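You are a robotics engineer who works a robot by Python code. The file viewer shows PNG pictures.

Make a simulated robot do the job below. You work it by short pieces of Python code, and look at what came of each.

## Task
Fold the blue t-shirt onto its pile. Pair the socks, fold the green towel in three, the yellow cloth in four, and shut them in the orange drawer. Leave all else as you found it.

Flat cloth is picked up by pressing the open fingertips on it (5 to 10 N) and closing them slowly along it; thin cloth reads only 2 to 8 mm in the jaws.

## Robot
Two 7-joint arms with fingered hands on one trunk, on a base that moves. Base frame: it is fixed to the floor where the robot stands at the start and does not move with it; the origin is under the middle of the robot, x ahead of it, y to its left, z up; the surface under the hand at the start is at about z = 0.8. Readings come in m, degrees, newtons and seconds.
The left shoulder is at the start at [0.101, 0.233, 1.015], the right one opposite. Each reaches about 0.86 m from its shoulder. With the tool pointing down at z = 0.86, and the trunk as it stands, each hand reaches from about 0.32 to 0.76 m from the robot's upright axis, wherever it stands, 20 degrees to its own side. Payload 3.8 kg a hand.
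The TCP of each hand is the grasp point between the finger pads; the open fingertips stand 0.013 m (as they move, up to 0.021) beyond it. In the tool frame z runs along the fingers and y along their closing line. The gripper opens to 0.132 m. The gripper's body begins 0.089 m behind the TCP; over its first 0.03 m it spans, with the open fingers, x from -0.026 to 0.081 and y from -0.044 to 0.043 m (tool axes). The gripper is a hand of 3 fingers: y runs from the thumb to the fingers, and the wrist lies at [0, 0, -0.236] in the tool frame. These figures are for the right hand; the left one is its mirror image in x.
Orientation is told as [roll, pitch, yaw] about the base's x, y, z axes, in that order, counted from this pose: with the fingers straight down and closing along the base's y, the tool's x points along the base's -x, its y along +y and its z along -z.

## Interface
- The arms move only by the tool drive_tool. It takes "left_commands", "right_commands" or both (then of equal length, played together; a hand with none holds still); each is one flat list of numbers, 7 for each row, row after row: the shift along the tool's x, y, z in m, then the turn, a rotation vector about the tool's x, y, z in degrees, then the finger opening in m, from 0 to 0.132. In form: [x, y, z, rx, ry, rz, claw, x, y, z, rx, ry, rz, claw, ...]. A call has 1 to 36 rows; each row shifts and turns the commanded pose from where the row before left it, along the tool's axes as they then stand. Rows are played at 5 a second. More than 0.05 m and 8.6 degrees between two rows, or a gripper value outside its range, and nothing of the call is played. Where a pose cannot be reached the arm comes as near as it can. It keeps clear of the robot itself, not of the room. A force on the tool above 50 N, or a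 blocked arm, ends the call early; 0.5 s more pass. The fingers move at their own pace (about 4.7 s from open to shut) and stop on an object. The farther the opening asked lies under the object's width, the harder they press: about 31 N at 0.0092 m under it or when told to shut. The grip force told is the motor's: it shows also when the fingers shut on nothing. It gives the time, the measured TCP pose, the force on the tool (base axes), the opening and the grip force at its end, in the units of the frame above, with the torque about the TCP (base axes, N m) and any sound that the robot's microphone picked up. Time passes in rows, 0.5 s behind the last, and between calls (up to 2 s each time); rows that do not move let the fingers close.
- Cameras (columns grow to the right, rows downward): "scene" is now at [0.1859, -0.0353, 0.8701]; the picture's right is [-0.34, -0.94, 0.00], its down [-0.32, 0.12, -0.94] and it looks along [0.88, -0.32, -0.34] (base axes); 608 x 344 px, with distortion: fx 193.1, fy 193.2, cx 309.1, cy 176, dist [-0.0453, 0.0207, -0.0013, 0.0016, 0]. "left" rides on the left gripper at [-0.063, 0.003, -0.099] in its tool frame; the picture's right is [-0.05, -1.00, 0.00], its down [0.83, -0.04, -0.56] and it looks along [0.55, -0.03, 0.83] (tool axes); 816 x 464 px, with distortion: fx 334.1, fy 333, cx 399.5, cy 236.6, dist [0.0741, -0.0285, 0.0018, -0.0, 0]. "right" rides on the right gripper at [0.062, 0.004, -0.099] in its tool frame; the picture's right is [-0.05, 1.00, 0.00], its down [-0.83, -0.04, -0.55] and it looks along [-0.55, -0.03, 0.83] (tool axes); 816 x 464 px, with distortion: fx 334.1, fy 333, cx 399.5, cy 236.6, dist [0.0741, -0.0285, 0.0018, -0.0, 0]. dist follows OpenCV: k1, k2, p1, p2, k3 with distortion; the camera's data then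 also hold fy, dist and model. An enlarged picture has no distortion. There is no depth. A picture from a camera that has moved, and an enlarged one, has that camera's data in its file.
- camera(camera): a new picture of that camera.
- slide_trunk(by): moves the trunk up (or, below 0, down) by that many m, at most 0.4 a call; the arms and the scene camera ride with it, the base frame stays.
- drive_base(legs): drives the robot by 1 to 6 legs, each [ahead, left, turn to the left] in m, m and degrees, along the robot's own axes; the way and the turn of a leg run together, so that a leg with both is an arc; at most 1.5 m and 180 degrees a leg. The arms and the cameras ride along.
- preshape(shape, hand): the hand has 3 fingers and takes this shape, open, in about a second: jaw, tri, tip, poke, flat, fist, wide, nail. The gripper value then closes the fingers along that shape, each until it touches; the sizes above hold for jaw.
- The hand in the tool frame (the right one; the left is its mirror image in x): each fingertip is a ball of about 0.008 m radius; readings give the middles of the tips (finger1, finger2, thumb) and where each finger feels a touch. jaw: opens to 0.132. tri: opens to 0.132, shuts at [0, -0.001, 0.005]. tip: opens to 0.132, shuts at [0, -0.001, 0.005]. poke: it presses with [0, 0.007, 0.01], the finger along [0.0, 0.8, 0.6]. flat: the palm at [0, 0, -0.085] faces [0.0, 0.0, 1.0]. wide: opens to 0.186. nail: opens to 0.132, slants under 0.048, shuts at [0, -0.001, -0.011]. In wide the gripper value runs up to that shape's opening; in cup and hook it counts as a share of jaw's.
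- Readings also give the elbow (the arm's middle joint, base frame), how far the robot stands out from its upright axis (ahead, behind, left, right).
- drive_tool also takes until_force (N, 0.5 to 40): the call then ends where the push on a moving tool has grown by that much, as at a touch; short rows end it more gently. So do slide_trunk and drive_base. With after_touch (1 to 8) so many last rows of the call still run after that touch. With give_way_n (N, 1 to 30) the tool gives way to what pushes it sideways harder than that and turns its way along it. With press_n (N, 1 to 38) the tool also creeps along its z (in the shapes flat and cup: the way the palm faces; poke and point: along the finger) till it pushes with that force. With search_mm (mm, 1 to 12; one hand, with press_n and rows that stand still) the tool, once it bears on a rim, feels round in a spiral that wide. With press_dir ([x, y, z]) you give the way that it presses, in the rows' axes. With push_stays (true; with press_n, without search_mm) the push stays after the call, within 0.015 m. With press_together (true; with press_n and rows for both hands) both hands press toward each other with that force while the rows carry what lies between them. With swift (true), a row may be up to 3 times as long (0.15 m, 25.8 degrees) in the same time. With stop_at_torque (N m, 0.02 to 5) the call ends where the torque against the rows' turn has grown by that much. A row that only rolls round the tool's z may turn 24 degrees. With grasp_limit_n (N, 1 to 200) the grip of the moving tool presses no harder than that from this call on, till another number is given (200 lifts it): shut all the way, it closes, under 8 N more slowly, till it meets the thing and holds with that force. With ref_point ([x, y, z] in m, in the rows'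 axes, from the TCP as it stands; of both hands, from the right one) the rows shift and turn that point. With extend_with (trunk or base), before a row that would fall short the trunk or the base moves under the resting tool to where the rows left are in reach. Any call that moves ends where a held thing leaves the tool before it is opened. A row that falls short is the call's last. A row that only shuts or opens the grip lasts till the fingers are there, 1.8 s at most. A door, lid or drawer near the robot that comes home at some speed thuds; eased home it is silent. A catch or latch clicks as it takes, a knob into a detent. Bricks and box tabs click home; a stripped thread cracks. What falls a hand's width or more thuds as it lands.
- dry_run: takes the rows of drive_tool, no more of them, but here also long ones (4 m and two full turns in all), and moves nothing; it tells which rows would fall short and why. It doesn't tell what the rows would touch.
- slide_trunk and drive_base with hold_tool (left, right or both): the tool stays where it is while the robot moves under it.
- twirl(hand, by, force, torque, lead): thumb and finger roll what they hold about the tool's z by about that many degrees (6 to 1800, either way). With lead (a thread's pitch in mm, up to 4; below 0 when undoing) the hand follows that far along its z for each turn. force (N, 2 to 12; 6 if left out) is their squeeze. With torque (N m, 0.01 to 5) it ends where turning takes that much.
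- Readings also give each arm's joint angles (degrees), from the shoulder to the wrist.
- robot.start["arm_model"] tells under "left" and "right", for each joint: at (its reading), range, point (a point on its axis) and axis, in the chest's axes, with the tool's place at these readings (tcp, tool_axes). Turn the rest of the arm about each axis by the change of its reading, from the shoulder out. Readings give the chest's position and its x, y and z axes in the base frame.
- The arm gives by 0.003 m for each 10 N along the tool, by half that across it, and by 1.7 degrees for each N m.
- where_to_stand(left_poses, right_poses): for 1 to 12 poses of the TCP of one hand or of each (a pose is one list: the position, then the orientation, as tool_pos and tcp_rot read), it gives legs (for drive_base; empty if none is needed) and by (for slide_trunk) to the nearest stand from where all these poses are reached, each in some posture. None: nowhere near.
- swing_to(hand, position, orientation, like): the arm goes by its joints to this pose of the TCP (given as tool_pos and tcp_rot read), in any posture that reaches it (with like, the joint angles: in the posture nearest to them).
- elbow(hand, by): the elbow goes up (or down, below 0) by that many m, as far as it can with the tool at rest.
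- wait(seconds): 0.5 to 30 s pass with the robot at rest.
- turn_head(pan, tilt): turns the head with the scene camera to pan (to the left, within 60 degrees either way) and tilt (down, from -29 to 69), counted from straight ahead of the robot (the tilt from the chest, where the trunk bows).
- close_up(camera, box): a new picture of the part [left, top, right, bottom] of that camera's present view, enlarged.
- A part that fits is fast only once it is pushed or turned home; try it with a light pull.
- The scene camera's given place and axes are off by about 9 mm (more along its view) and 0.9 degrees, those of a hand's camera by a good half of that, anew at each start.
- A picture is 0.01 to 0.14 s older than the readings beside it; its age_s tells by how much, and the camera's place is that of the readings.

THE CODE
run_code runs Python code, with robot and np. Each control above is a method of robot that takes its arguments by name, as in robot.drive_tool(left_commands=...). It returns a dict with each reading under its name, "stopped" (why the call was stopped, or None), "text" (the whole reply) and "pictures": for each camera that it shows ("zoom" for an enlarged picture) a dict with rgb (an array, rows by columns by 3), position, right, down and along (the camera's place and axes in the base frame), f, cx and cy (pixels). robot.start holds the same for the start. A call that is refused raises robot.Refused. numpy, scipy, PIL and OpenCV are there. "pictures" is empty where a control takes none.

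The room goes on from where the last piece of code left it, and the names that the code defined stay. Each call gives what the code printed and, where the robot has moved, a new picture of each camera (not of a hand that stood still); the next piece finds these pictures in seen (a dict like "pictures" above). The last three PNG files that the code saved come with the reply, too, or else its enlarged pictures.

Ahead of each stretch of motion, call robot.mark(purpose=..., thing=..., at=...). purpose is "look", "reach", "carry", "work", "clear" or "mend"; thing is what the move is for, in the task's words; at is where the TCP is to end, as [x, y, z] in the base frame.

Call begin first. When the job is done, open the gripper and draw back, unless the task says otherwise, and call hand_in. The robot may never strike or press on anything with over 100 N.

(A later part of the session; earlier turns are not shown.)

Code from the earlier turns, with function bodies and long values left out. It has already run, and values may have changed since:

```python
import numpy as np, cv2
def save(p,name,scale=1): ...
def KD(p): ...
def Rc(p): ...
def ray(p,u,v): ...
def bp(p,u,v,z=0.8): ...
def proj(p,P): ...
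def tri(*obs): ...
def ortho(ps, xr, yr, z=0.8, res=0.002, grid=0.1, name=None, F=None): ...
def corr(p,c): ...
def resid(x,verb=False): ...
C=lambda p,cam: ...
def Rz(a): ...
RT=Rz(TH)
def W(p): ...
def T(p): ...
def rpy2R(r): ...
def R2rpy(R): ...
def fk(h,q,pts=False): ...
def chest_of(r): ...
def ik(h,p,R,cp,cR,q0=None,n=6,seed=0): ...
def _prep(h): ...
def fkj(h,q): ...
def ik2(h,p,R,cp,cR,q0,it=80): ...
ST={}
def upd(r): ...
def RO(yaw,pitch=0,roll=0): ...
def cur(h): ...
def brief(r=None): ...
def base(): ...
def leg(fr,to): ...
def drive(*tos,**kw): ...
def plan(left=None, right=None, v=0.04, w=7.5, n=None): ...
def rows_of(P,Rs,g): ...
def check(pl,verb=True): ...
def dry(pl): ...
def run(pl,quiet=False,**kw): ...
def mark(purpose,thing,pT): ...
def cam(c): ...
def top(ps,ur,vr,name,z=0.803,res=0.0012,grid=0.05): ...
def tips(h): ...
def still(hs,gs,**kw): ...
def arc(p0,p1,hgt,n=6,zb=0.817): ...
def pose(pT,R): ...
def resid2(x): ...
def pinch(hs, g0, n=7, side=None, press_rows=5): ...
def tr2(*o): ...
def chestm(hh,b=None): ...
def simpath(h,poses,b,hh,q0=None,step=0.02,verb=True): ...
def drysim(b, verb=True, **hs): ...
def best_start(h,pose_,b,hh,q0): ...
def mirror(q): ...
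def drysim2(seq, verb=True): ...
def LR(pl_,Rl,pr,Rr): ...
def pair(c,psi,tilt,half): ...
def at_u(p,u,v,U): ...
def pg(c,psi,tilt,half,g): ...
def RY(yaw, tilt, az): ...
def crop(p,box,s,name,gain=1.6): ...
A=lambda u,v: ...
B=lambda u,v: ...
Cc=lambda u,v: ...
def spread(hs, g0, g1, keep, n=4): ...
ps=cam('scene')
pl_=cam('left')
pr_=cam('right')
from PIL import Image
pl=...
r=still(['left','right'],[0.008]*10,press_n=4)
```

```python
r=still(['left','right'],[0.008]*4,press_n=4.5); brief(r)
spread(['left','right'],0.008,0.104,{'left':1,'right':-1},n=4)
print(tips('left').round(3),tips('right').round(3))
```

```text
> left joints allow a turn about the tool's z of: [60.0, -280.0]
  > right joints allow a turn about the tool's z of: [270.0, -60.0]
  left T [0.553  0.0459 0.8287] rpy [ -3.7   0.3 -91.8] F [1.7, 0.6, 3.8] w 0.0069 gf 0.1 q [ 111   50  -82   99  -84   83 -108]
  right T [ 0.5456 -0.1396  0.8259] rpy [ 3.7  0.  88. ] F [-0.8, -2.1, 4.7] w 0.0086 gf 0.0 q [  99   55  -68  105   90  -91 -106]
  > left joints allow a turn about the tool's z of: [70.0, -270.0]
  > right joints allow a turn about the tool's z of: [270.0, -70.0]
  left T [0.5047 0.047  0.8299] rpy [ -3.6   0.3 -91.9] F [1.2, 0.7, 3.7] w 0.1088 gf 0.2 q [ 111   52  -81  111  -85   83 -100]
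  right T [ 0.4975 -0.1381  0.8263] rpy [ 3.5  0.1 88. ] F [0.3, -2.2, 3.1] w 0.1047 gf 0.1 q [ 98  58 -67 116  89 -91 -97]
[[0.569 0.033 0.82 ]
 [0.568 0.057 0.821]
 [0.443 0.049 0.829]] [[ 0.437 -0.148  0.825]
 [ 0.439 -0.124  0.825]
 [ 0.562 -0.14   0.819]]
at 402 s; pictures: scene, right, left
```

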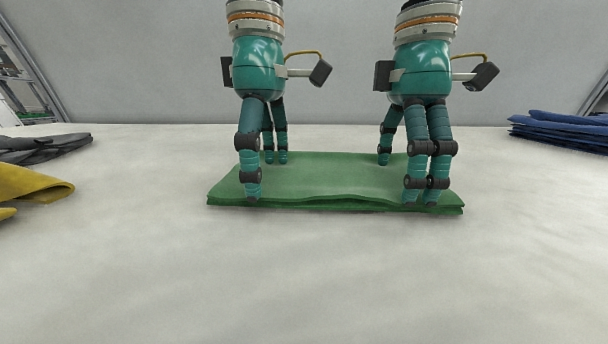

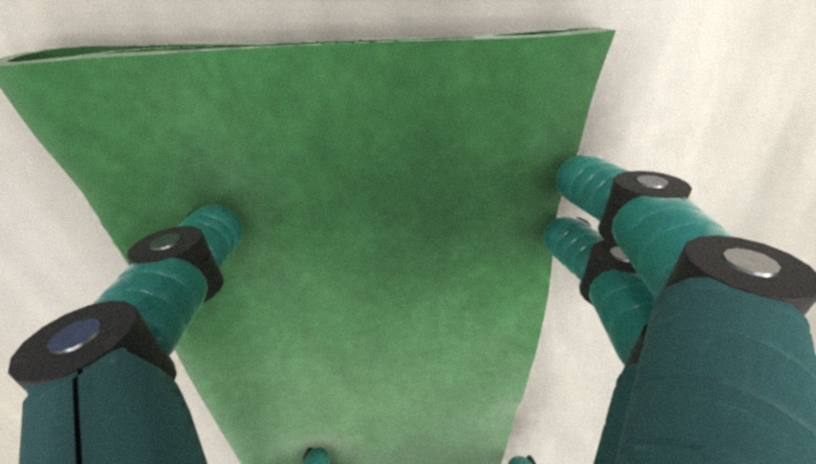

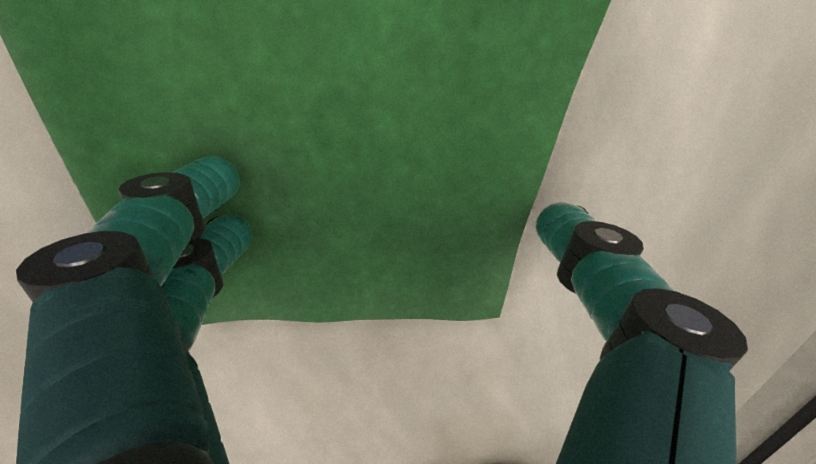

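```python
ps=cam('scene'); pl_=cam('left'); pr_=cam('right')
print('R near-right',T(bp(pr_,614,31,0.818)).round(3),'far-right',T(bp(pr_,2,65,0.818)).round(3),'near edge',T(bp(pr_,585,140,0.818)).round(3),T(bp(pr_,547,300,0.818)).round(3),T(bp(pr_,505,460,0.818)).round(3))
print('L near-left',T(bp(pl_,500,318,0.818)).round(3),'near edge',T(bp(pl_,610,2,0.818)).round(3),T(bp(pl_,545,180,0.818)).round(3),'far edge',T(bp(pl_,2,42,0.818)).round(3))
print('S',T(bp(ps,207,205,0.804)).round(3),T(bp(ps,462,215,0.804)).round(3),T(ps['position']).round(3))
for half in (0.085,0.09,0.095,0.1):
    c=np.array([0.452,-0.04,0.84])
    print(half); drysim(base(),left=[(c+[0,half,0.03],RO(-92,-9)),(c+[0,half,0],RO(-92,-9))],right=[(c+[0,-half-0.01,0.03],RO(-2,-9)),(c+[0,-half,0],RO(-92,-9))])
b0=base(); b1=[0.0,-0.2,-90]
def hp(c,psi,tilt,half):
    # both hands, two fingers toward azimuth psi, leaned so that the fingers point that way
    R=RY(psi-90,tilt,psi); d=Rz(psi)@np.array([0,half,0]); c=np.array(c,float)
    return LR(c+d,R,c-d,R)
for half in (0.095,):
  for b1 in ([0.0,-0.2,-90],[0.0,-0.15,-90],[0.03,-0.2,-90],[-0.03,-0.17,-80]):
    print(b1)
    drysim2([(b0,LR([0.452,0.055,0.87],RO(-92,-9),[0.452,-0.145,0.87],RO(-2,-9))),(b0,hp([0.452,-0.04,0.84],-2,9,half)),(b0,hp([0.53,-0.04,1.02],-2,9,half)),
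         (b1,hp([0.08,-0.80,1.0],-90,12,half)),(b1,hp([0.08,-0.89,0.82],-90,15,half)),(b1,hp([0.08,-0.75,0.665],-90,40,half))])
```

```text
R near-right [ 0.434 -0.187  0.818] far-right [ 0.596 -0.195  0.818] near edge [ 0.435 -0.158  0.818] [ 0.436 -0.086  0.818] [0.444 0.06  0.818]
L near-left [0.45  0.11  0.818] near edge [ 0.444 -0.019  0.818] [0.447 0.035 0.818] far edge [ 0.61  -0.006  0.818]
S [0.45  0.106 0.804] [ 0.435 -0.188  0.804] [ 0.26  -0.016  0.933]
0.085
[ 0.07 -0.03  0.3 ] every row is in reach
0.09
[ 0.07 -0.03  0.3 ] every row is in reach
0.095
[ 0.07 -0.03  0.3 ] every row is in reach
0.1
[ 0.07 -0.03  0.3 ] every row is in reach
[0.0, -0.2, -90]
    every row is in reach
[0.0, -0.15, -90]
    right hand would fall short: row 5 (row 5: the arm is stretched; short by 0.021 m and 0.0 degrees; another posture of the arm reaches the last pose; w
[0.03, -0.2, -90]
    every row is in reach
[-0.03, -0.17, -80]
    every row is in reach
at 402 s; pictures: scene
```

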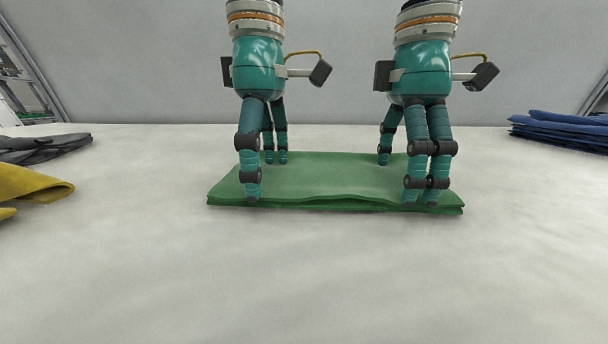

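```python
z=robot.close_up(camera='scene',box=[190,140,480,230])['pictures']['zoom']
Image.fromarray(z['rgb']).save('z.png'); print(z['rgb'].shape)
crop(pr_,(400,0,816,200),2.5,'c1',gain=1.1)
```

```text
(346, 608, 3)
at 402 s; pictures: z.png, c1.png
```

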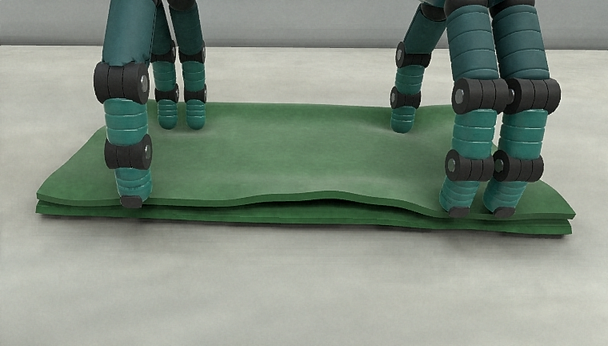

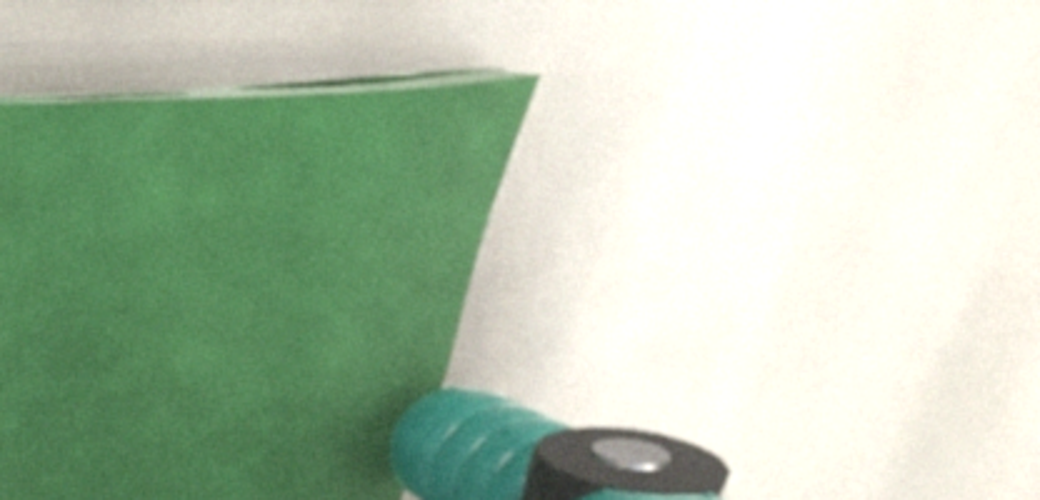

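```python
mark('reach','green towel',(0.461,0.055,0.826))
Rg=RY(-93,9,-3)
pl=plan(left=[((0.503,0.048,0.85),RO(-92,3),0.104),((0.48,0.06,0.875),RO(-92,-2),0.07),((0.461,0.056,0.855),Rg,0.048),((0.461,0.055,0.834),Rg,0.048)],
        right=[((0.496,-0.14,0.848),RO(86,3),0.104),((0.47,-0.155,0.875),RO(-2,-2),0.07),((0.450,-0.137,0.855),Rg,0.048),((0.450,-0.135,0.832),Rg,0.048)],v=[0.012,0.03,0.03,0.01],w=8.4)
check(pl); d=dry(pl)
if 'every row' in d['text']:
    run(pl); print(tips('left').round(3),tips('right').round(3))
```

```text
left rows 27 ik max err 0.0002 at 1 end q [ 112.   56.  -82.  131. -100.   82.  -82.]
right rows 27 ik max err 0.0002 at 1 end q [ 98.  59. -69. 136.  77. -92. 102.]
DRY every row is in reach
left fingertips at the last pose, as now bent (base frame): [[0.519, -0.08, 0.838], [0.526, -0.056, 0.838], [0.404, -0.034, 0.82]]
right fingertips at the last pose, as now bent (base frame): [[0.467, -0.238, 0.835], [0.461, -0.261, 0.835], [0.346, -0.216, 0.819]]
  > left joints allow a turn about the tool's z of: [90.0, -260.0]
  > right joints allow a turn about the tool's z of: [70.0, -270.0]
  left T [0.4607 0.0552 0.8335] rpy [  8.6   0.  -92.7] F [0.3, 0.3, 1.1] w 0.048 gf 0.0 q [ 111   56  -82  131 -100   82  -82]
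  right T [ 0.4499 -0.1347  0.8312] rpy [  8.6   0.  -93.2] F [0.3, 4.0, 0.0] w 0.048 gf 0.0 q [ 97  58 -68 136  77 -93 102]
[[0.492 0.042 0.834]
 [0.494 0.066 0.833]
 [0.429 0.058 0.825]] [[ 0.483 -0.125  0.831]
 [ 0.482 -0.148  0.831]
 [ 0.418 -0.133  0.822]]
at 407 s; pictures: scene, right, left
```

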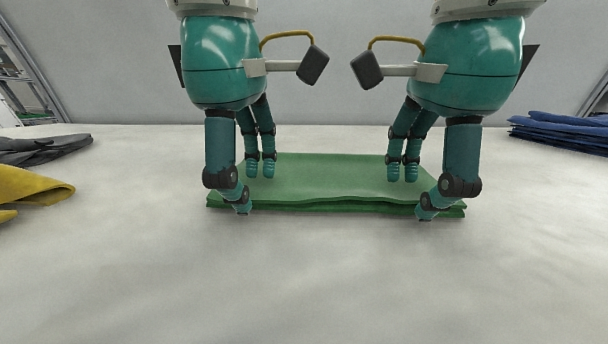

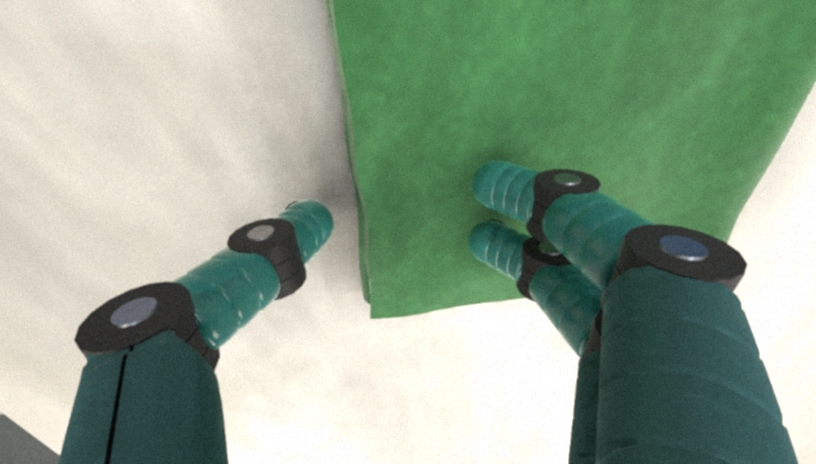

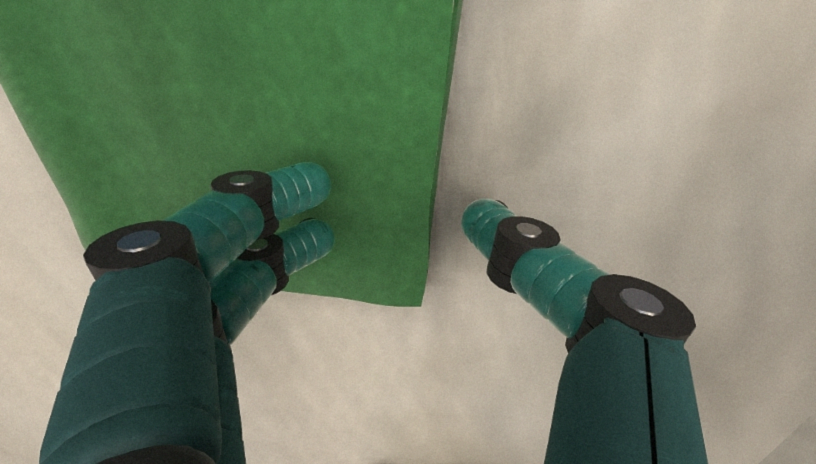

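```python
r=pinch(['left','right'],0.048,n=8,side={'left':1,'right':1},press_rows=6)
print(tips('left').round(3),tips('right').round(3))
```

```text
pressed [('left', array([0.4618, 0.0553, 0.8241]), [0.6, 0.9, 2.0]), ('right', array([ 0.451 , -0.135 ,  0.8209]), [-0.7, 3.2, 7.3])] None
  > left joints allow a turn about the tool's z of: [80.0, -270.0]
  > right joints allow a turn about the tool's z of: [80.0, -270.0]
  left T [0.4853 0.054  0.8227] rpy [  8.6   0.  -92.8] F [-0.8, 0.3, 8.0] w 0.0123 gf 31.1 q [ 110   55  -83  126 -101   80  -87]
  right T [ 0.4748 -0.1355  0.8204] rpy [  8.8   0.2 -93.1] F [-1.1, 4.5, 6.7] w 0.0131 gf 31.6 q [ 96  58 -69 131  75 -91  97]
[[0.494 0.041 0.821]
 [0.496 0.065 0.822]
 [0.48  0.054 0.822]] [[ 0.485 -0.124  0.819]
 [ 0.484 -0.148  0.818]
 [ 0.466 -0.135  0.818]]
at 412 s; pictures: scene, right, left
```

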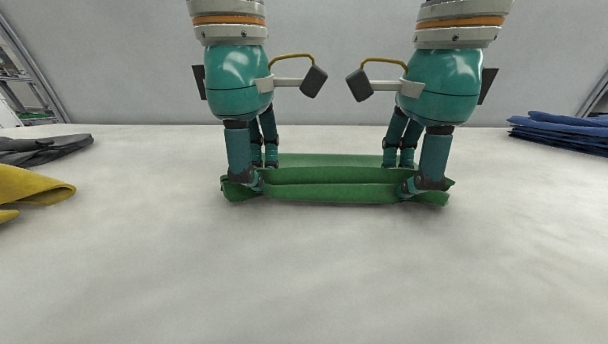

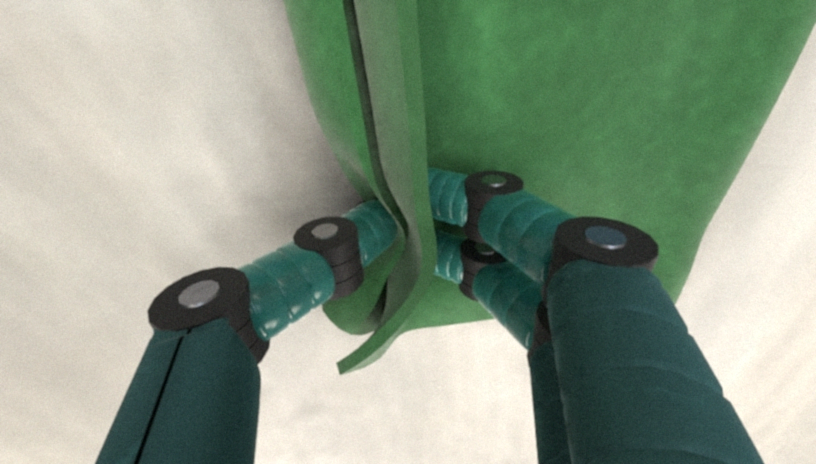

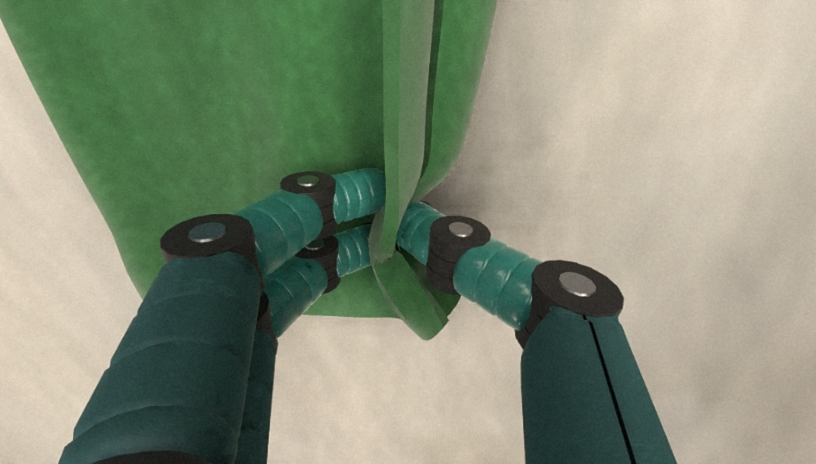

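```python
mark('carry','green towel',(0.08,-0.75,0.665))
pl=plan(left=[((0.492,0.054,0.88),None,0)],right=[((0.482,-0.136,0.878),None,0)],v=0.012)
run(pl)
z=robot.close_up(camera='scene',box=[190,100,480,230])['pictures']['zoom']
Image.fromarray(z['rgb']).save('z.png')
```

```text
> left joints allow a turn about the tool's z of: [80.0, -260.0]
  > right joints allow a turn about the tool's z of: [80.0, -260.0]
  left T [0.4935 0.0541 0.8782] rpy [  8.5   0.  -92.7] F [0.4, -0.8, 0.5] w 0.012 gf 31.3 q [115  57 -78 125 -92  84 -90]
  right T [ 0.4832 -0.1364  0.8746] rpy [  8.7   0.1 -93.1] F [0.9, 4.9, 0.0] w 0.0121 gf 31.1 q [101  60 -64 129  84 -95  95]
at 414 s; pictures: scene, right, left, z.png
```

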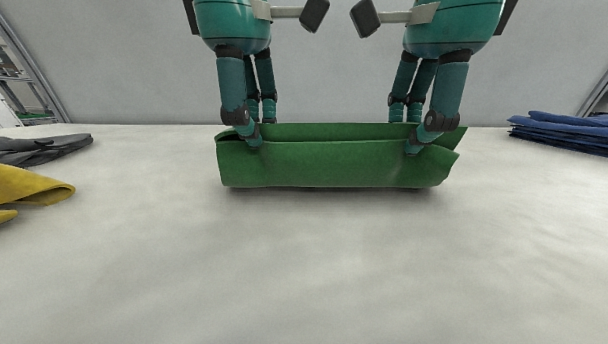

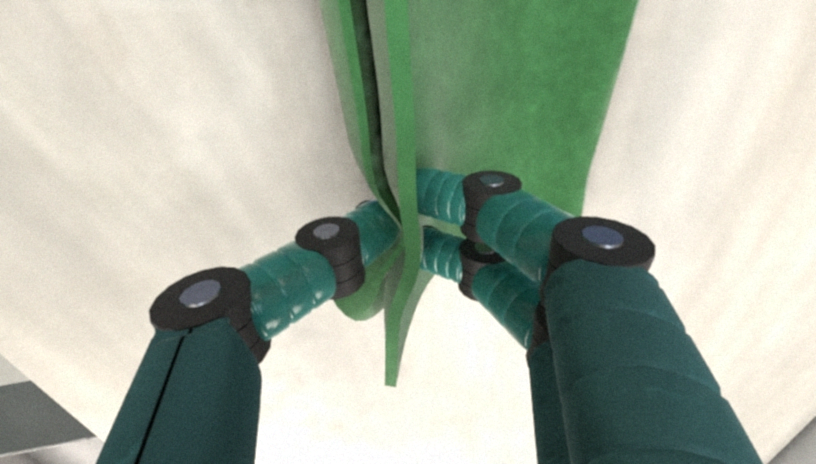

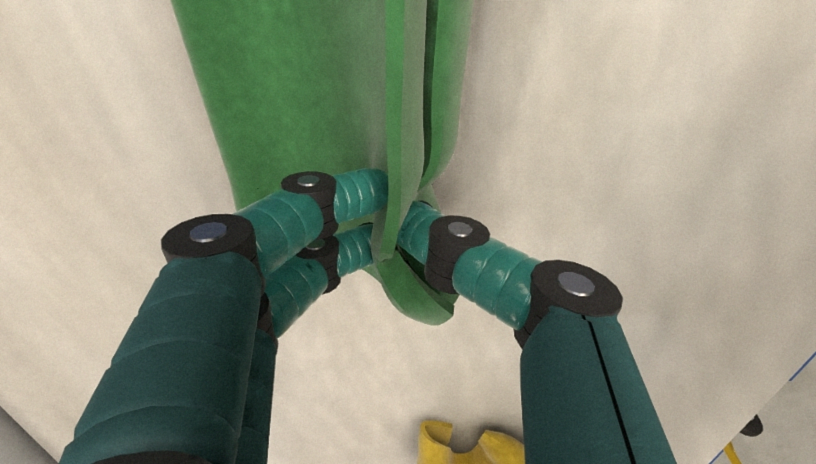

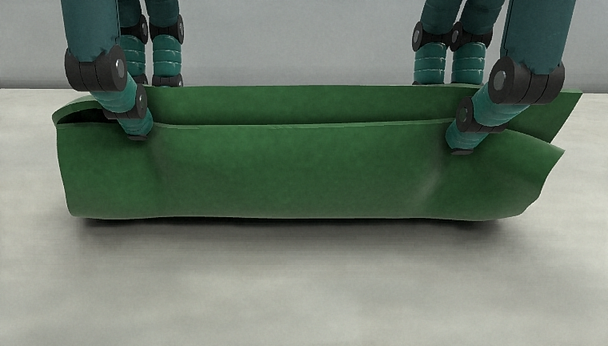

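```python
Rg=RY(-90,10,0)
pl=plan(left=[((0.53,0.062,0.95),None,0),((0.55,0.068,1.0),Rg,0)],right=[((0.525,-0.128,0.948),None,0),((0.55,-0.122,0.998),Rg,0)],v=0.02)
check(pl); run(pl)
r=drive([0.02,-0.2,-90])
r=upd(robot.turn_head(pan=0,tilt=40))
ps=cam('scene'); Image.fromarray(ps['rgb']).resize((1216,688)).save('s.png')
```

```text
left rows 8 ik max err 0.0000 at 8 end q [ 125.   60.  -72.  110.  -80.   93. -102.]
right rows 8 ik max err 0.0000 at 0 end q [ 115.   57.  -58.  110.   95. -103.   80.]
  > left joints allow a turn about the tool's z of: [70.0, -280.0]
  > right joints allow a turn about the tool's z of: [90.0, -250.0]
  left T [0.5494 0.0683 0.9987] rpy [ 10.2  -0.3 -90.3] F [0.3, -1.1, 0.6] w 0.012 gf 31.1 q [ 126   60  -71  110  -80   94 -102]
  right T [ 0.5507 -0.1219  0.9976] rpy [  9.5  -0.1 -90.2] F [0.3, 4.8, -0.1] w 0.0121 gf 31.0 q [ 118   58  -61  110   97 -101   80]
base [  0.0223  -0.1959 -92.2   ]
  > cut short: leg 1
  left T [ 0.0949 -0.68    0.9993] rpy [ 10.2  -0.3 177.3] F [-1.7, -0.6, 0.6] w 0.0114 gf 31.1 q [ 126   60  -71  110  -80   94 -102]
  right T [-0.0952 -0.6727  0.9977] rpy [  9.6  -0.2 177.3] F [5.7, -1.2, 0.0] w 0.0097 gf 31.3 q [ 118   58  -61  110   97 -101   80]
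at 422 s; pictures: scene, right, left, s.png
```

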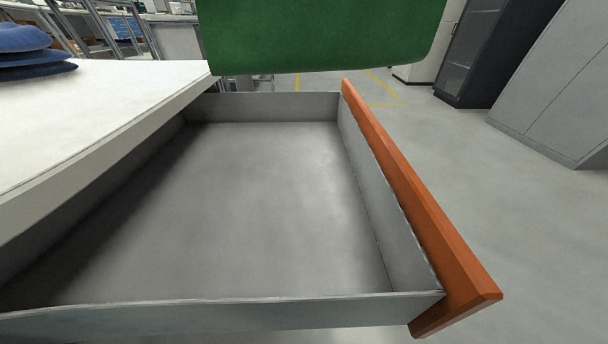

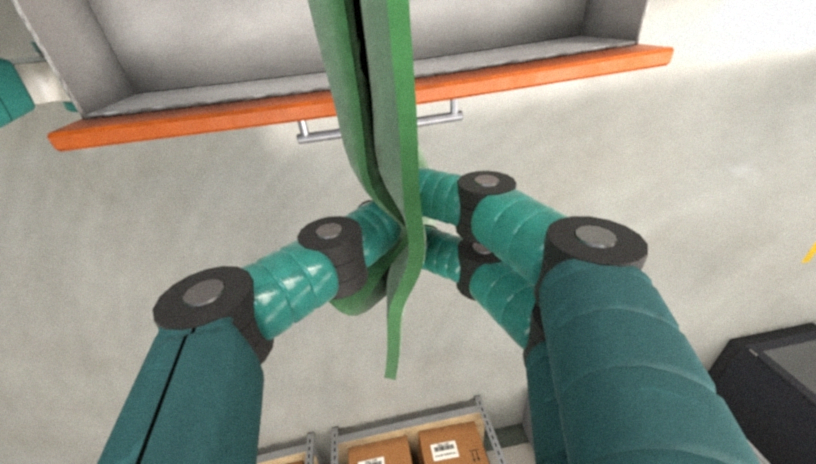

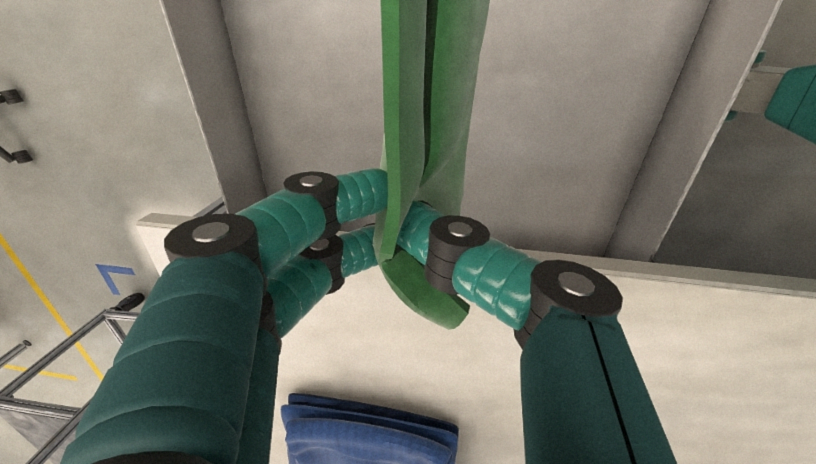

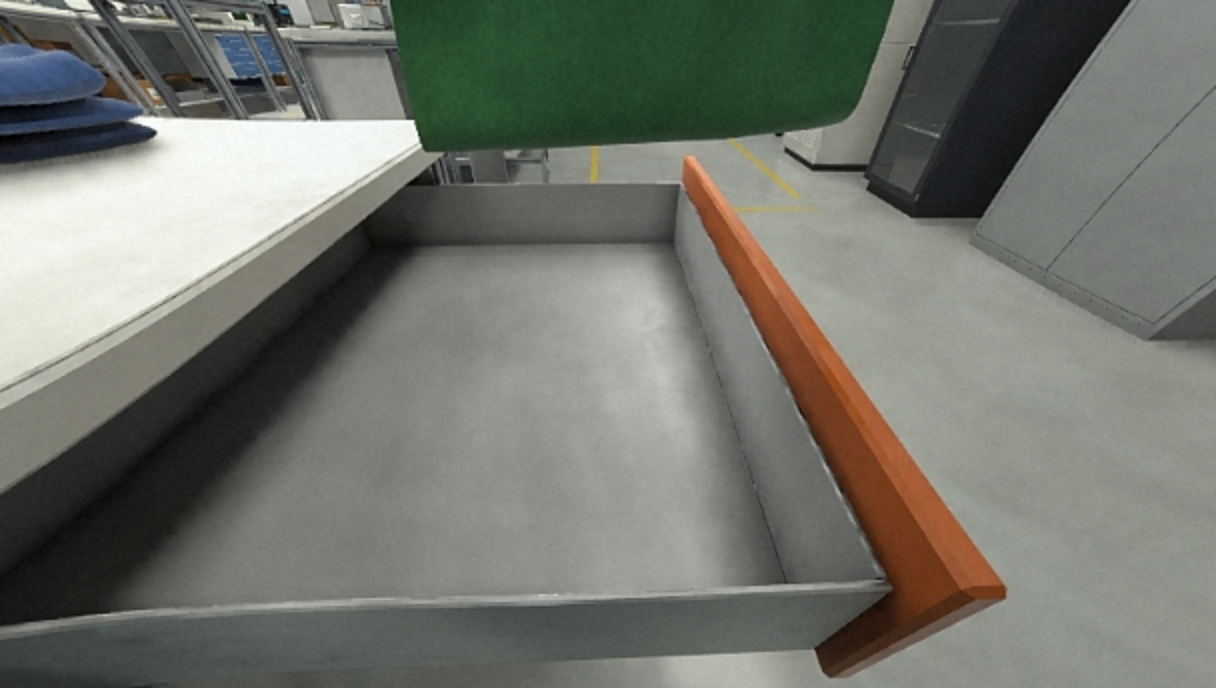

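```python
print({k:v for k,v in ST.items() if k in('cut short','stopped','stands out','sound','left_elbow','right_elbow','left_touch','right_touch','left_gripper_width','right_gripper_width','chest position')})
pl_=cam('left'); pr_=cam('right')
print('cam',T(ps['position']).round(3))
# drawer front: top far corner, near corner
print('front far top',tr2((ps,345,78),(pr_,672,48)),'front near top',tr2((ps,502,294),(pr_,50,135)))
print('inner near top corner',tr2((ps,445,292),(pr_,83,116)),'inner far top',tr2((ps,341,92),(pr_,638,41)))
print('table corner',tr2((ps,207,60),(pl_,140,222)))
for z_ in (0.635,0.645,0.655):
    print(z_,'floor far-right',T(bp(ps,336.5,121.5,z_)).round(3),'far-left',T(bp(ps,186,123,z_)).round(3),'front seam',T(bp(ps,393,290,z_)).round(3))
print('table edge',T(bp(ps,0,204,0.804)).round(3),T(bp(ps,209,72,0.804)).round(3),T(bp(pl_,815,280,0.804)).round(3),T(bp(pl_,520,249,0.804)).round(3))
print('towel bottom',[T(ps['position']+ (lambda d:d*((W([0,-0.69,0])-ps['position'])@W([0,1,0]))/(d@W([0,1,0])))(bp(ps,a,b,0.0)-ps['position'])).round(3) for a,b in((212,75),(424,58))])
crop(pr_,(280,120,520,360),3,'c1',gain=1.2); crop(pl_,(300,120,540,360),3,'c2',gain=1.2)
```

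```text
{'stopped': None, 'left_gripper_width': 0.0113, 'left_elbow': [0.2461, -0.6419, 1.1881], 'right_gripper_width': 0.0097, 'right_elbow': [-0.4849, -0.452, 1.1559], 'stands out': [0.53, 0.28, 0.44, 0.44], 'chest position': [-0.0347, -0.2346, 1.078], 'right_touch': [None, None, [0.0024, -0.0365, 0.0144]], 'left_touch': [[-0.0129, 0.0071, 0.0115], None, None], 'cut short': 'leg 1'}
cam [ 0.024 -0.376  0.905]
front far top (array([-0.1  , -0.967,  0.767]), array([0.002, 0.002])) front near top (array([-0.099, -0.415,  0.771]), array([0.002, 0.002]))
inner near top corner (array([-0.09 , -0.427,  0.736]), array([0.001, 0.001])) inner far top (array([-0.094, -0.961,  0.73 ]), array([0., 0.]))
table corner (array([ 0.271, -1.026,  0.799]), array([0.025, 0.025]))
0.635 floor far-right [-0.091 -0.967  0.635] far-left [ 0.399 -0.97   0.635] front seam [-0.09  -0.463  0.635]
0.645 floor far-right [-0.086 -0.945  0.645] far-left [ 0.385 -0.948  0.645] front seam [-0.086 -0.46   0.645]
0.655 floor far-right [-0.082 -0.923  0.655] far-left [ 0.371 -0.926  0.655] front seam [-0.082 -0.457  0.655]
table edge [ 0.226 -0.471  0.804] [ 0.234 -0.869  0.804] [ 0.227 -0.34   0.804] [ 0.226 -0.587  0.804]
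towel bottom [array([ 0.155, -0.69 ,  0.836]), array([-0.155, -0.69 ,  0.859])]
at 422 s; pictures: c1.png, c2.png
```

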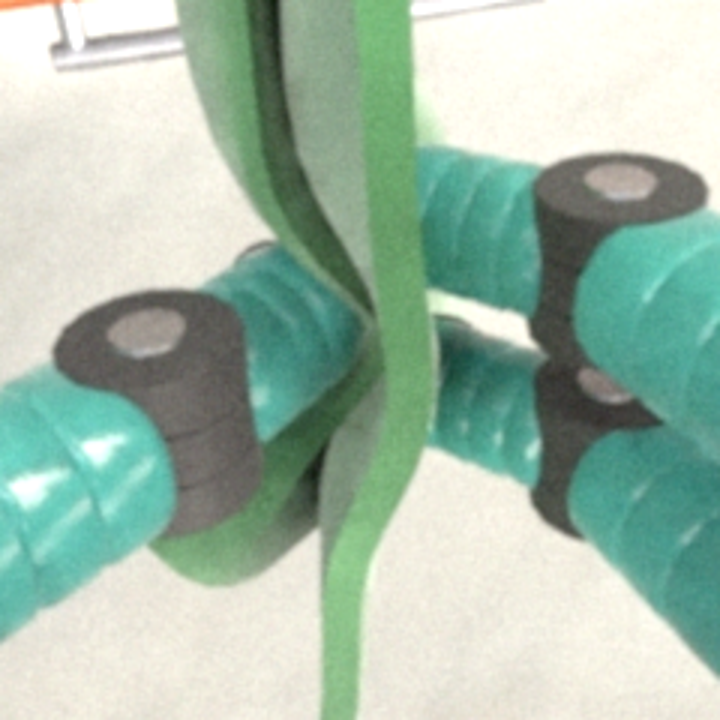

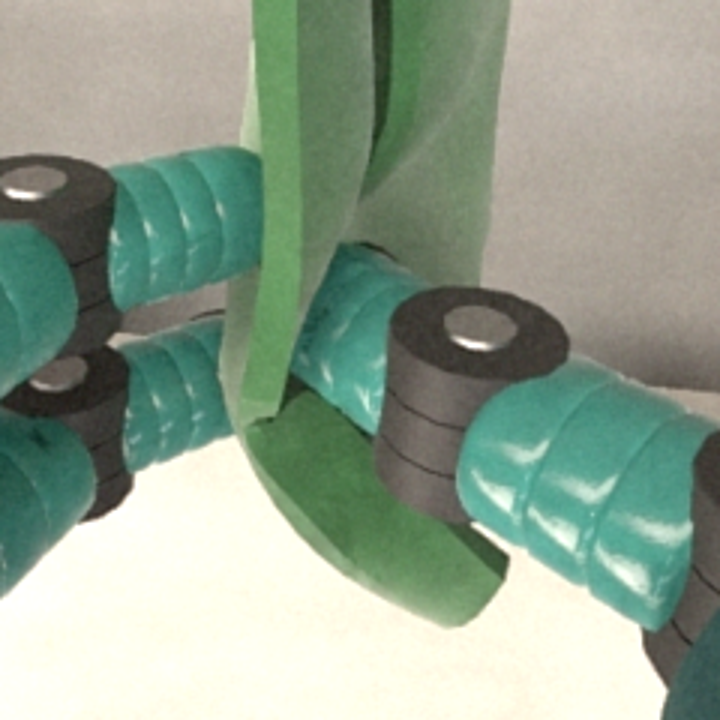

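```python
def hw(c,psi,tilt,half,g=0):
    d=hp(c,psi,tilt,half); return (d['left'][0],d['left'][1],g),(d['right'][0],d['right'][1],g)
def both(ws,**kw): return plan(left=[w[0] for w in ws],right=[w[1] for w in ws],**kw)
uc=0.070
ws=[hw([uc-0.005,-0.82,0.965],-90,12,0.095),hw([uc,-0.88,0.88],-90,14,0.095),hw([uc,-0.89,0.81],-90,15,0.095)]
ws2=[hw([uc,-0.865,0.77],-90,20,0.095),hw([uc,-0.805,0.725],-90,32,0.095),hw([uc,-0.755,0.68],-90,40,0.095),hw([uc,-0.745,0.667],-90,40,0.095)]
pl=both(ws+ws2,v=0.03); check(pl); d=dry(pl)
if 'every row' in d['text']:
    run(both(ws,v=[0.03,0.025,0.018]))
    ps=cam('scene'); Image.fromarray(ps['rgb']).resize((1216,688)).save('s.png')
```

```text
left rows 22 ik max err 0.0001 at 16 end q [  85.   57.  -92.  113. -162.   69.  -76.]
right rows 22 ik max err 0.0001 at 9 end q [ 91.  36. -91. 101.  23. -75. 102.]
DRY every row is in reach
left fingertips at the last pose, as now bent (base frame): [[-0.021, -0.769, 0.671], [0.002, -0.774, 0.671], [-0.007, -0.758, 0.663]]
right fingertips at the last pose, as now bent (base frame): [[-0.183, -0.731, 0.67], [-0.206, -0.726, 0.67], [-0.191, -0.715, 0.661]]
  > left joints allow a turn about the tool's z of: [40.0, -310.0]
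  > right joints allow a turn about the tool's z of: [130.0, -220.0]
  left T [ 0.1656 -0.8897  0.8099] rpy [  14.9    0.2 -179.8] F [-2.1, 0.1, 1.2] w 0.0113 gf 31.2 q [ 106   49  -78   68 -100   73 -132]
  right T [-0.0235 -0.8899  0.8099] rpy [  15.    -0.1 -179.7] F [6.5, -1.2, -0.5] w 0.0097 gf 30.8 q [109  25 -72  49  74 -77  46]
at 426 s; pictures: scene, right, left, s.png
```

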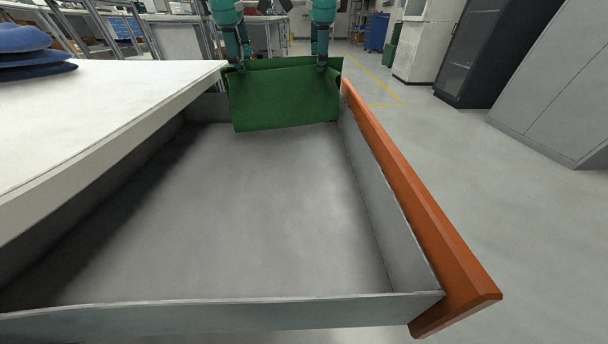

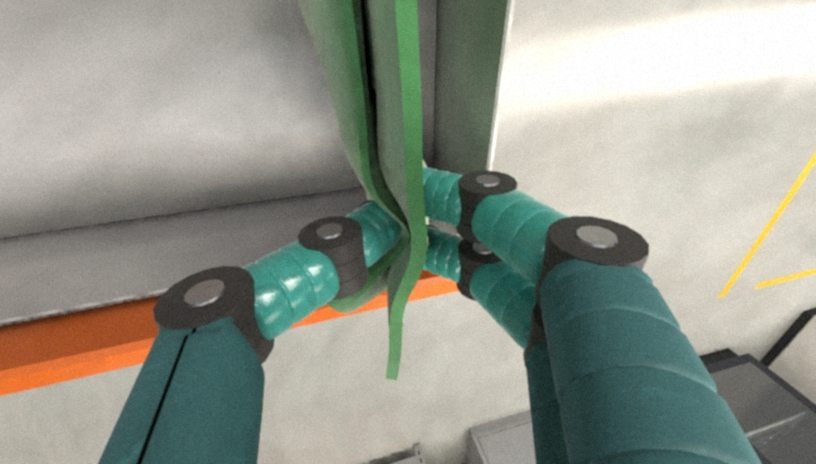

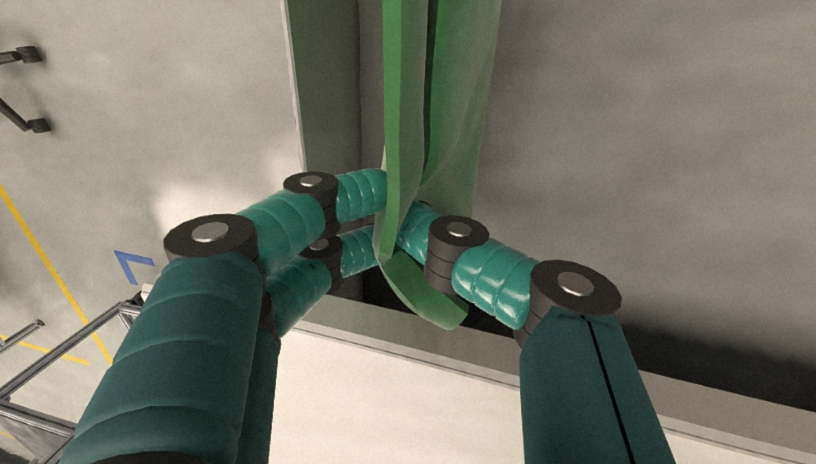

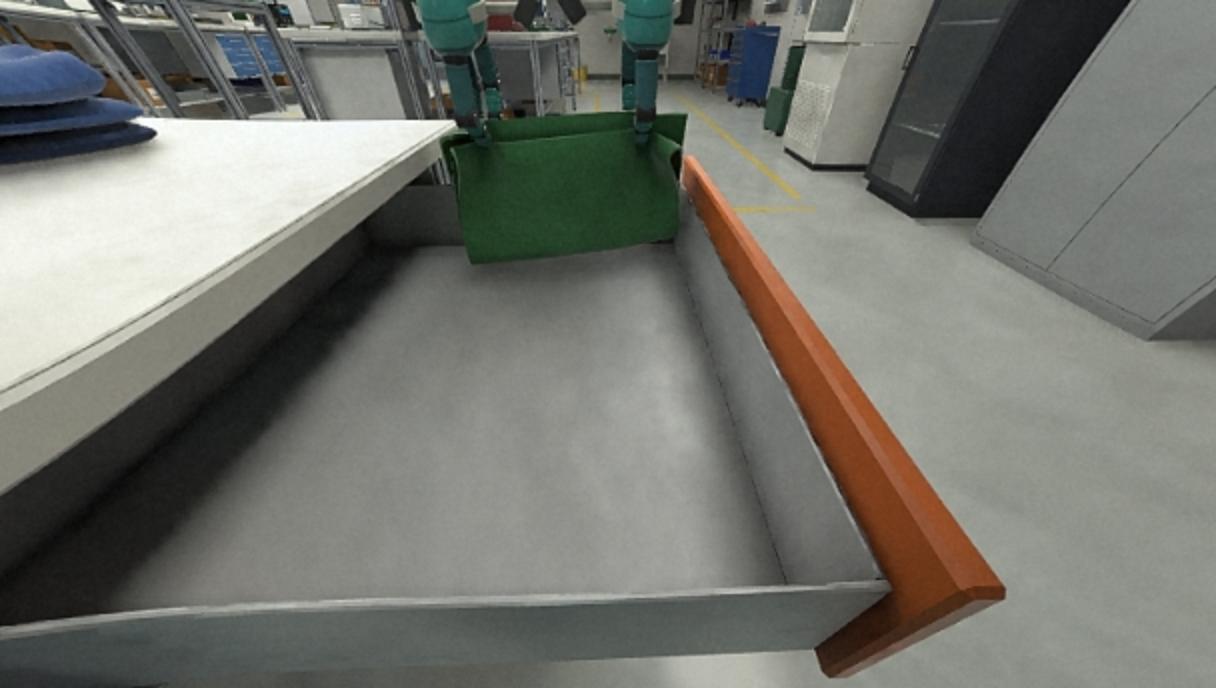

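```python
z=robot.close_up(camera='scene',box=[190,30,390,150])['pictures']['zoom']
a=z['rgb'].astype(float); Image.fromarray(np.clip(255*(a/255*1.5)**0.8,0,255).astype(np.uint8)).resize((1216,int(a.shape[0]*2))).save('z.png')
def at_v(p,a,b,V):
    d=T(bp(p,a,b,0.0))-T(p['position']); o=T(p['position']); return o+d*(V-o[1])/d[1]
print([at_v(ps,a,b,-0.89).round(3) for a,b in((236,132),(338,118),(221,72),(343,58))])
```

```text
[array([ 0.214, -0.89 ,  0.642]), array([-0.079, -0.89 ,  0.681]), array([ 0.214, -0.89 ,  0.8  ]), array([-0.075, -0.89 ,  0.828])]
at 426 s; pictures: z.png
```

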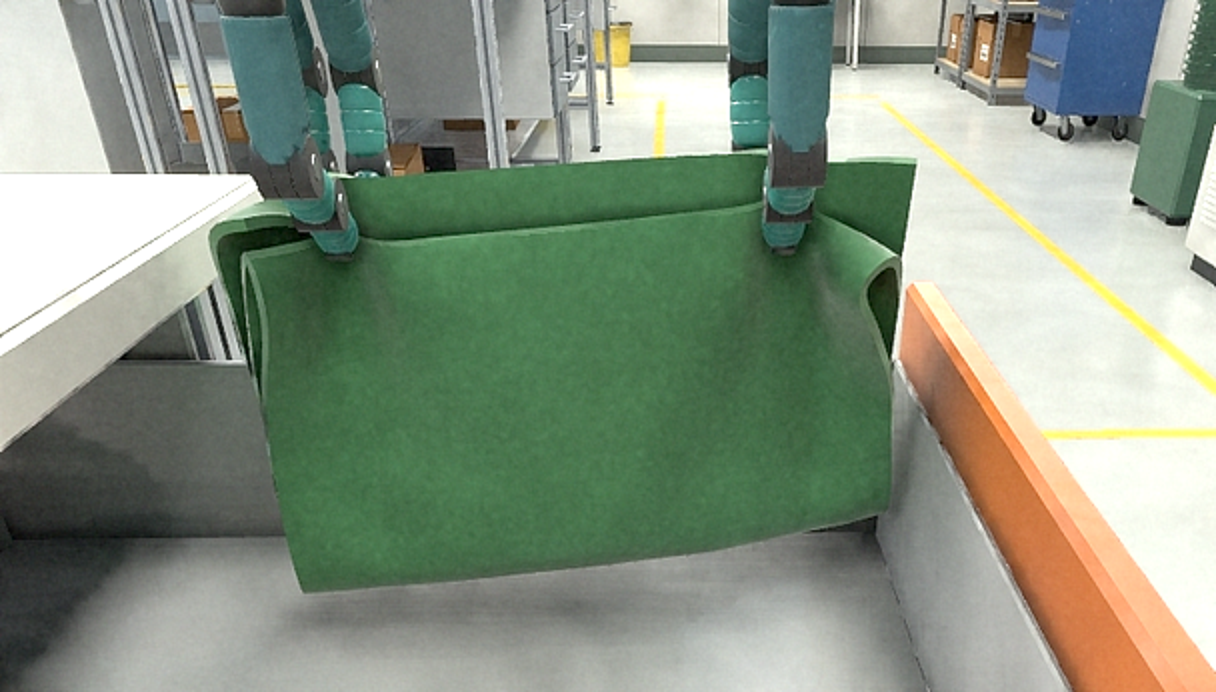

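```python
uc=0.073
ws=[hw([0.071,-0.888,0.797],-90,24,0.095),hw([uc,-0.86,0.772],-90,30,0.095),hw([uc,-0.818,0.735],-90,36,0.095),hw([uc,-0.775,0.692],-90,40,0.095),hw([uc,-0.76,0.672],-90,40,0.095)]
pl=both(ws,v=[0.012,0.015,0.018,0.018,0.01],w=4); check(pl); d=dry(pl)
if 'every row' in d['text']:
    run(pl); print(tips('left').round(3),tips('right').round(3))
    z=robot.close_up(camera='scene',box=[170,40,410,200])['pictures']['zoom']
    a=z['rgb'].astype(float); Image.fromarray(np.clip(255*(a/255*1.4)**0.85,0,255).astype(np.uint8)).resize((1216,int(a.shape[0]*2))).save('z.png')
```

```text
left rows 17 ik max err 0.0002 at 15 end q [  84.   57.  -88.  111. -160.   67.  -80.]
right rows 17 ik max err 0.0002 at 15 end q [ 90.  35. -88.  99.  24. -74.  99.]
DRY every row is in reach
left fingertips at the last pose, as now bent (base frame): [[-0.023, -0.784, 0.676], [0.001, -0.79, 0.676], [-0.008, -0.774, 0.668]]
right fingertips at the last pose, as now bent (base frame): [[-0.184, -0.746, 0.675], [-0.207, -0.741, 0.676], [-0.192, -0.73, 0.666]]
  > left joints allow a turn about the tool's z of: [140.0, -270.0]
  > right joints allow a turn about the tool's z of: [150.0, -320.0]
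  left T [ 0.1672 -0.7608  0.6724] rpy [ 40.   -0.4 179.8] F [0.1, -0.8, 1.6] w 0.0107 gf 30.9 q [  85   58  -90  112 -160   66  -79]
  right T [-0.0222 -0.7596  0.6717] rpy [ 39.9   0.  179.8] F [3.7, -1.5, 0.0] w 0.0094 gf 31.4 q [ 91  35 -90  99  24 -74 100]
[[ 0.155 -0.769  0.675]
 [ 0.179 -0.77   0.675]
 [ 0.167 -0.757  0.671]] [[-0.01  -0.767  0.675]
 [-0.036 -0.77   0.673]
 [-0.022 -0.756  0.666]]
at 430 s; pictures: scene, right, left, z.png
```

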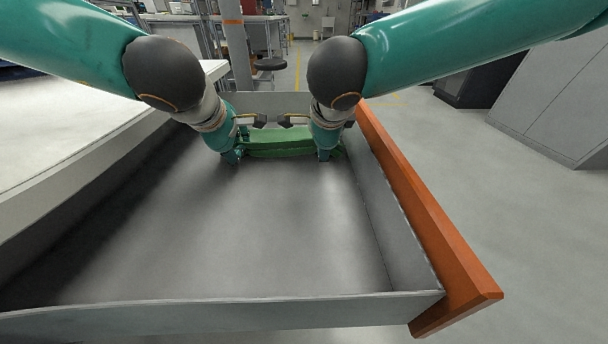

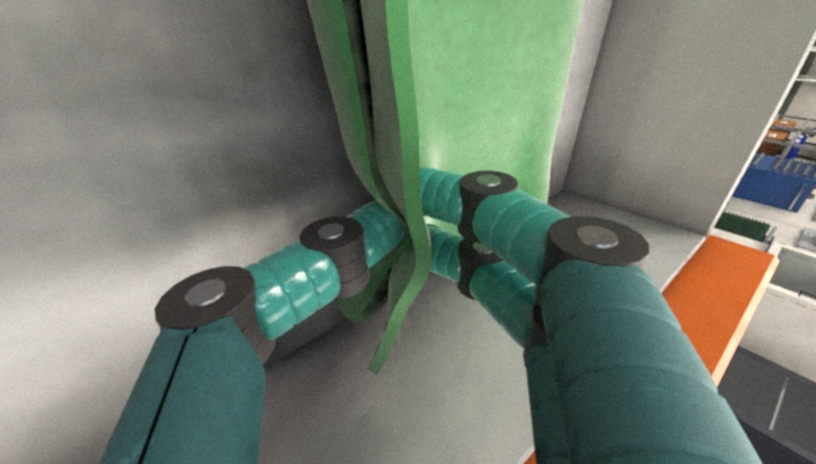

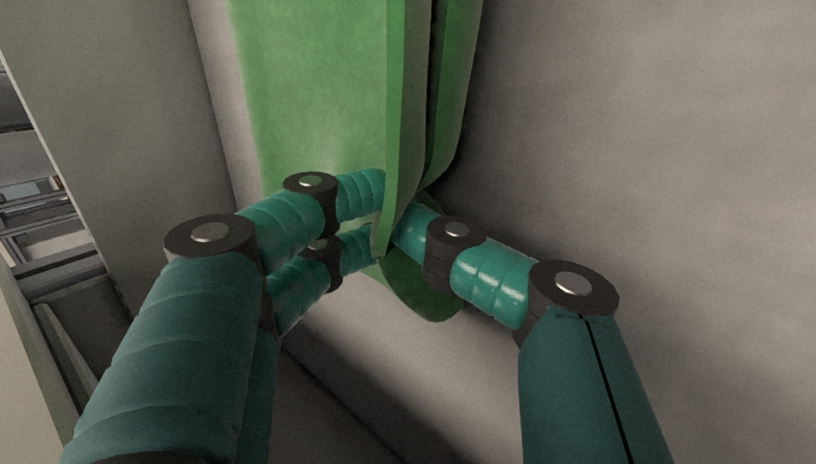

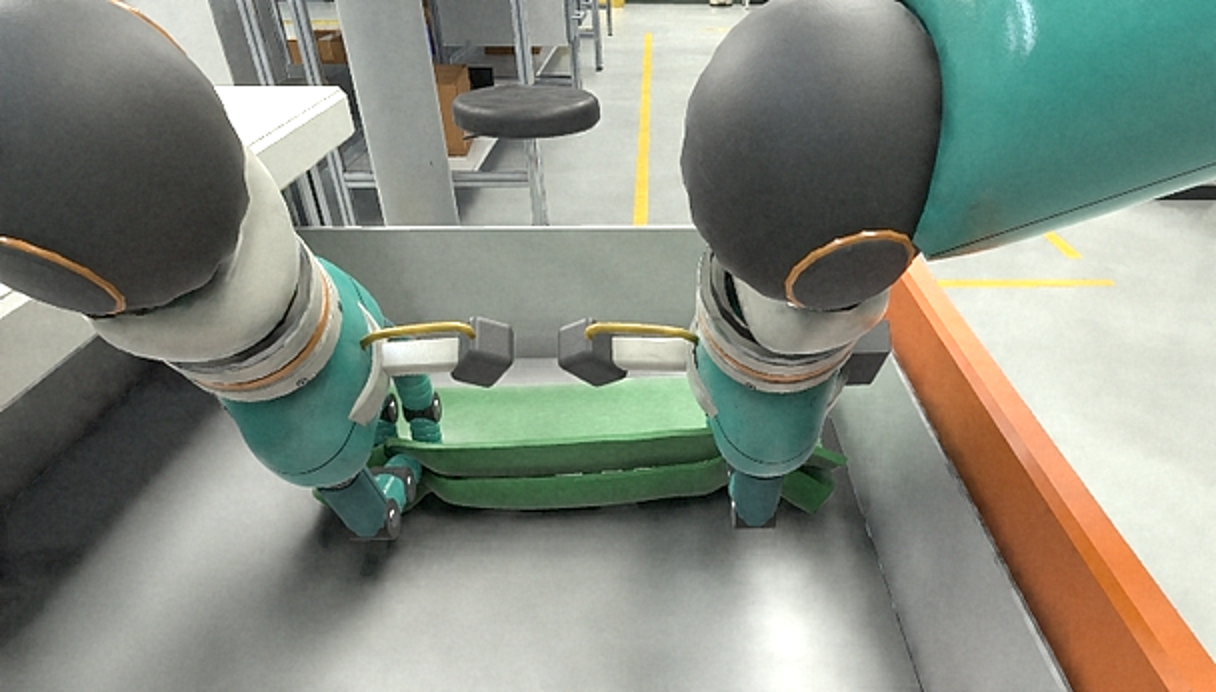

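```python
mark('clear','green towel',(0.08,-0.62,0.93))
R40=hp([0,0,0],-90,40,0.1)['left'][1]; yT=RT.T@R40[:,1]; print(yT)
c0=np.array([uc,-0.76,0.672]); c1=c0+yT*0.014
ws=[hw(c1,-90,40,0.095,0.042),hw(c1+[0,0.04,0.006],-90,38,0.095,0.045)]
pl=both(ws,v=0.012,n=[6,4]); run(pl)
ws=[hw([uc,-0.69,0.78],-90,25,0.10,0.045),hw([uc-0.01,-0.64,0.93],-90,10,0.115,0.045)]
pl=both(ws,v=0.035); check(pl); run(pl)
z=robot.close_up(camera='scene',box=[170,60,410,200])['pictures']['zoom']
a=z['rgb'].astype(float); Image.fromarray(np.clip(255*(a/255*1.4)**0.85,0,255).astype(np.uint8)).resize((1216,int(a.shape[0]*2))).save('z.png')
```

```text
[ 0.     -0.766   0.6428]
  > left joints allow a turn about the tool's z of: [140.0, -280.0]
  > right joints allow a turn about the tool's z of: [150.0, -330.0]
  left T [ 0.1683 -0.7304  0.6872] rpy [  38.2    0.1 -179.8] F [0.3, -0.8, 1.2] w 0.0449 gf 0.0 q [  86   59  -89  119 -158   72  -78]
  right T [-0.0222 -0.7306  0.6872] rpy [ 38.    0.1 179.8] F [3.6, -0.8, 0.1] w 0.0443 gf 0.1 q [ 91  37 -89 106  27 -78 101]
left rows 8 ik max err 0.0000 at 2 end q [116.  76. -71. 128. -85.  88. -99.]
right rows 8 ik max err 0.0000 at 1 end q [112.  52. -63. 118.  89. -98.  89.]
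  > left joints allow a turn about the tool's z of: [70.0, -270.0]
  > right joints allow a turn about the tool's z of: [80.0, -260.0]
  left T [ 0.1776 -0.6403  0.9303] rpy [ 10.    0.  179.8] F [0.1, -0.9, 1.0] w 0.045 gf 0.1 q [115  76 -70 128 -85  88 -99]
  right T [-0.0521 -0.6396  0.9302] rpy [  10.3    0.3 -179.6] F [3.3, -0.8, 0.0] w 0.0445 gf 0.1 q [113  52 -63 118  89 -97  88]
at 435 s; pictures: scene, right, left, z.png
```

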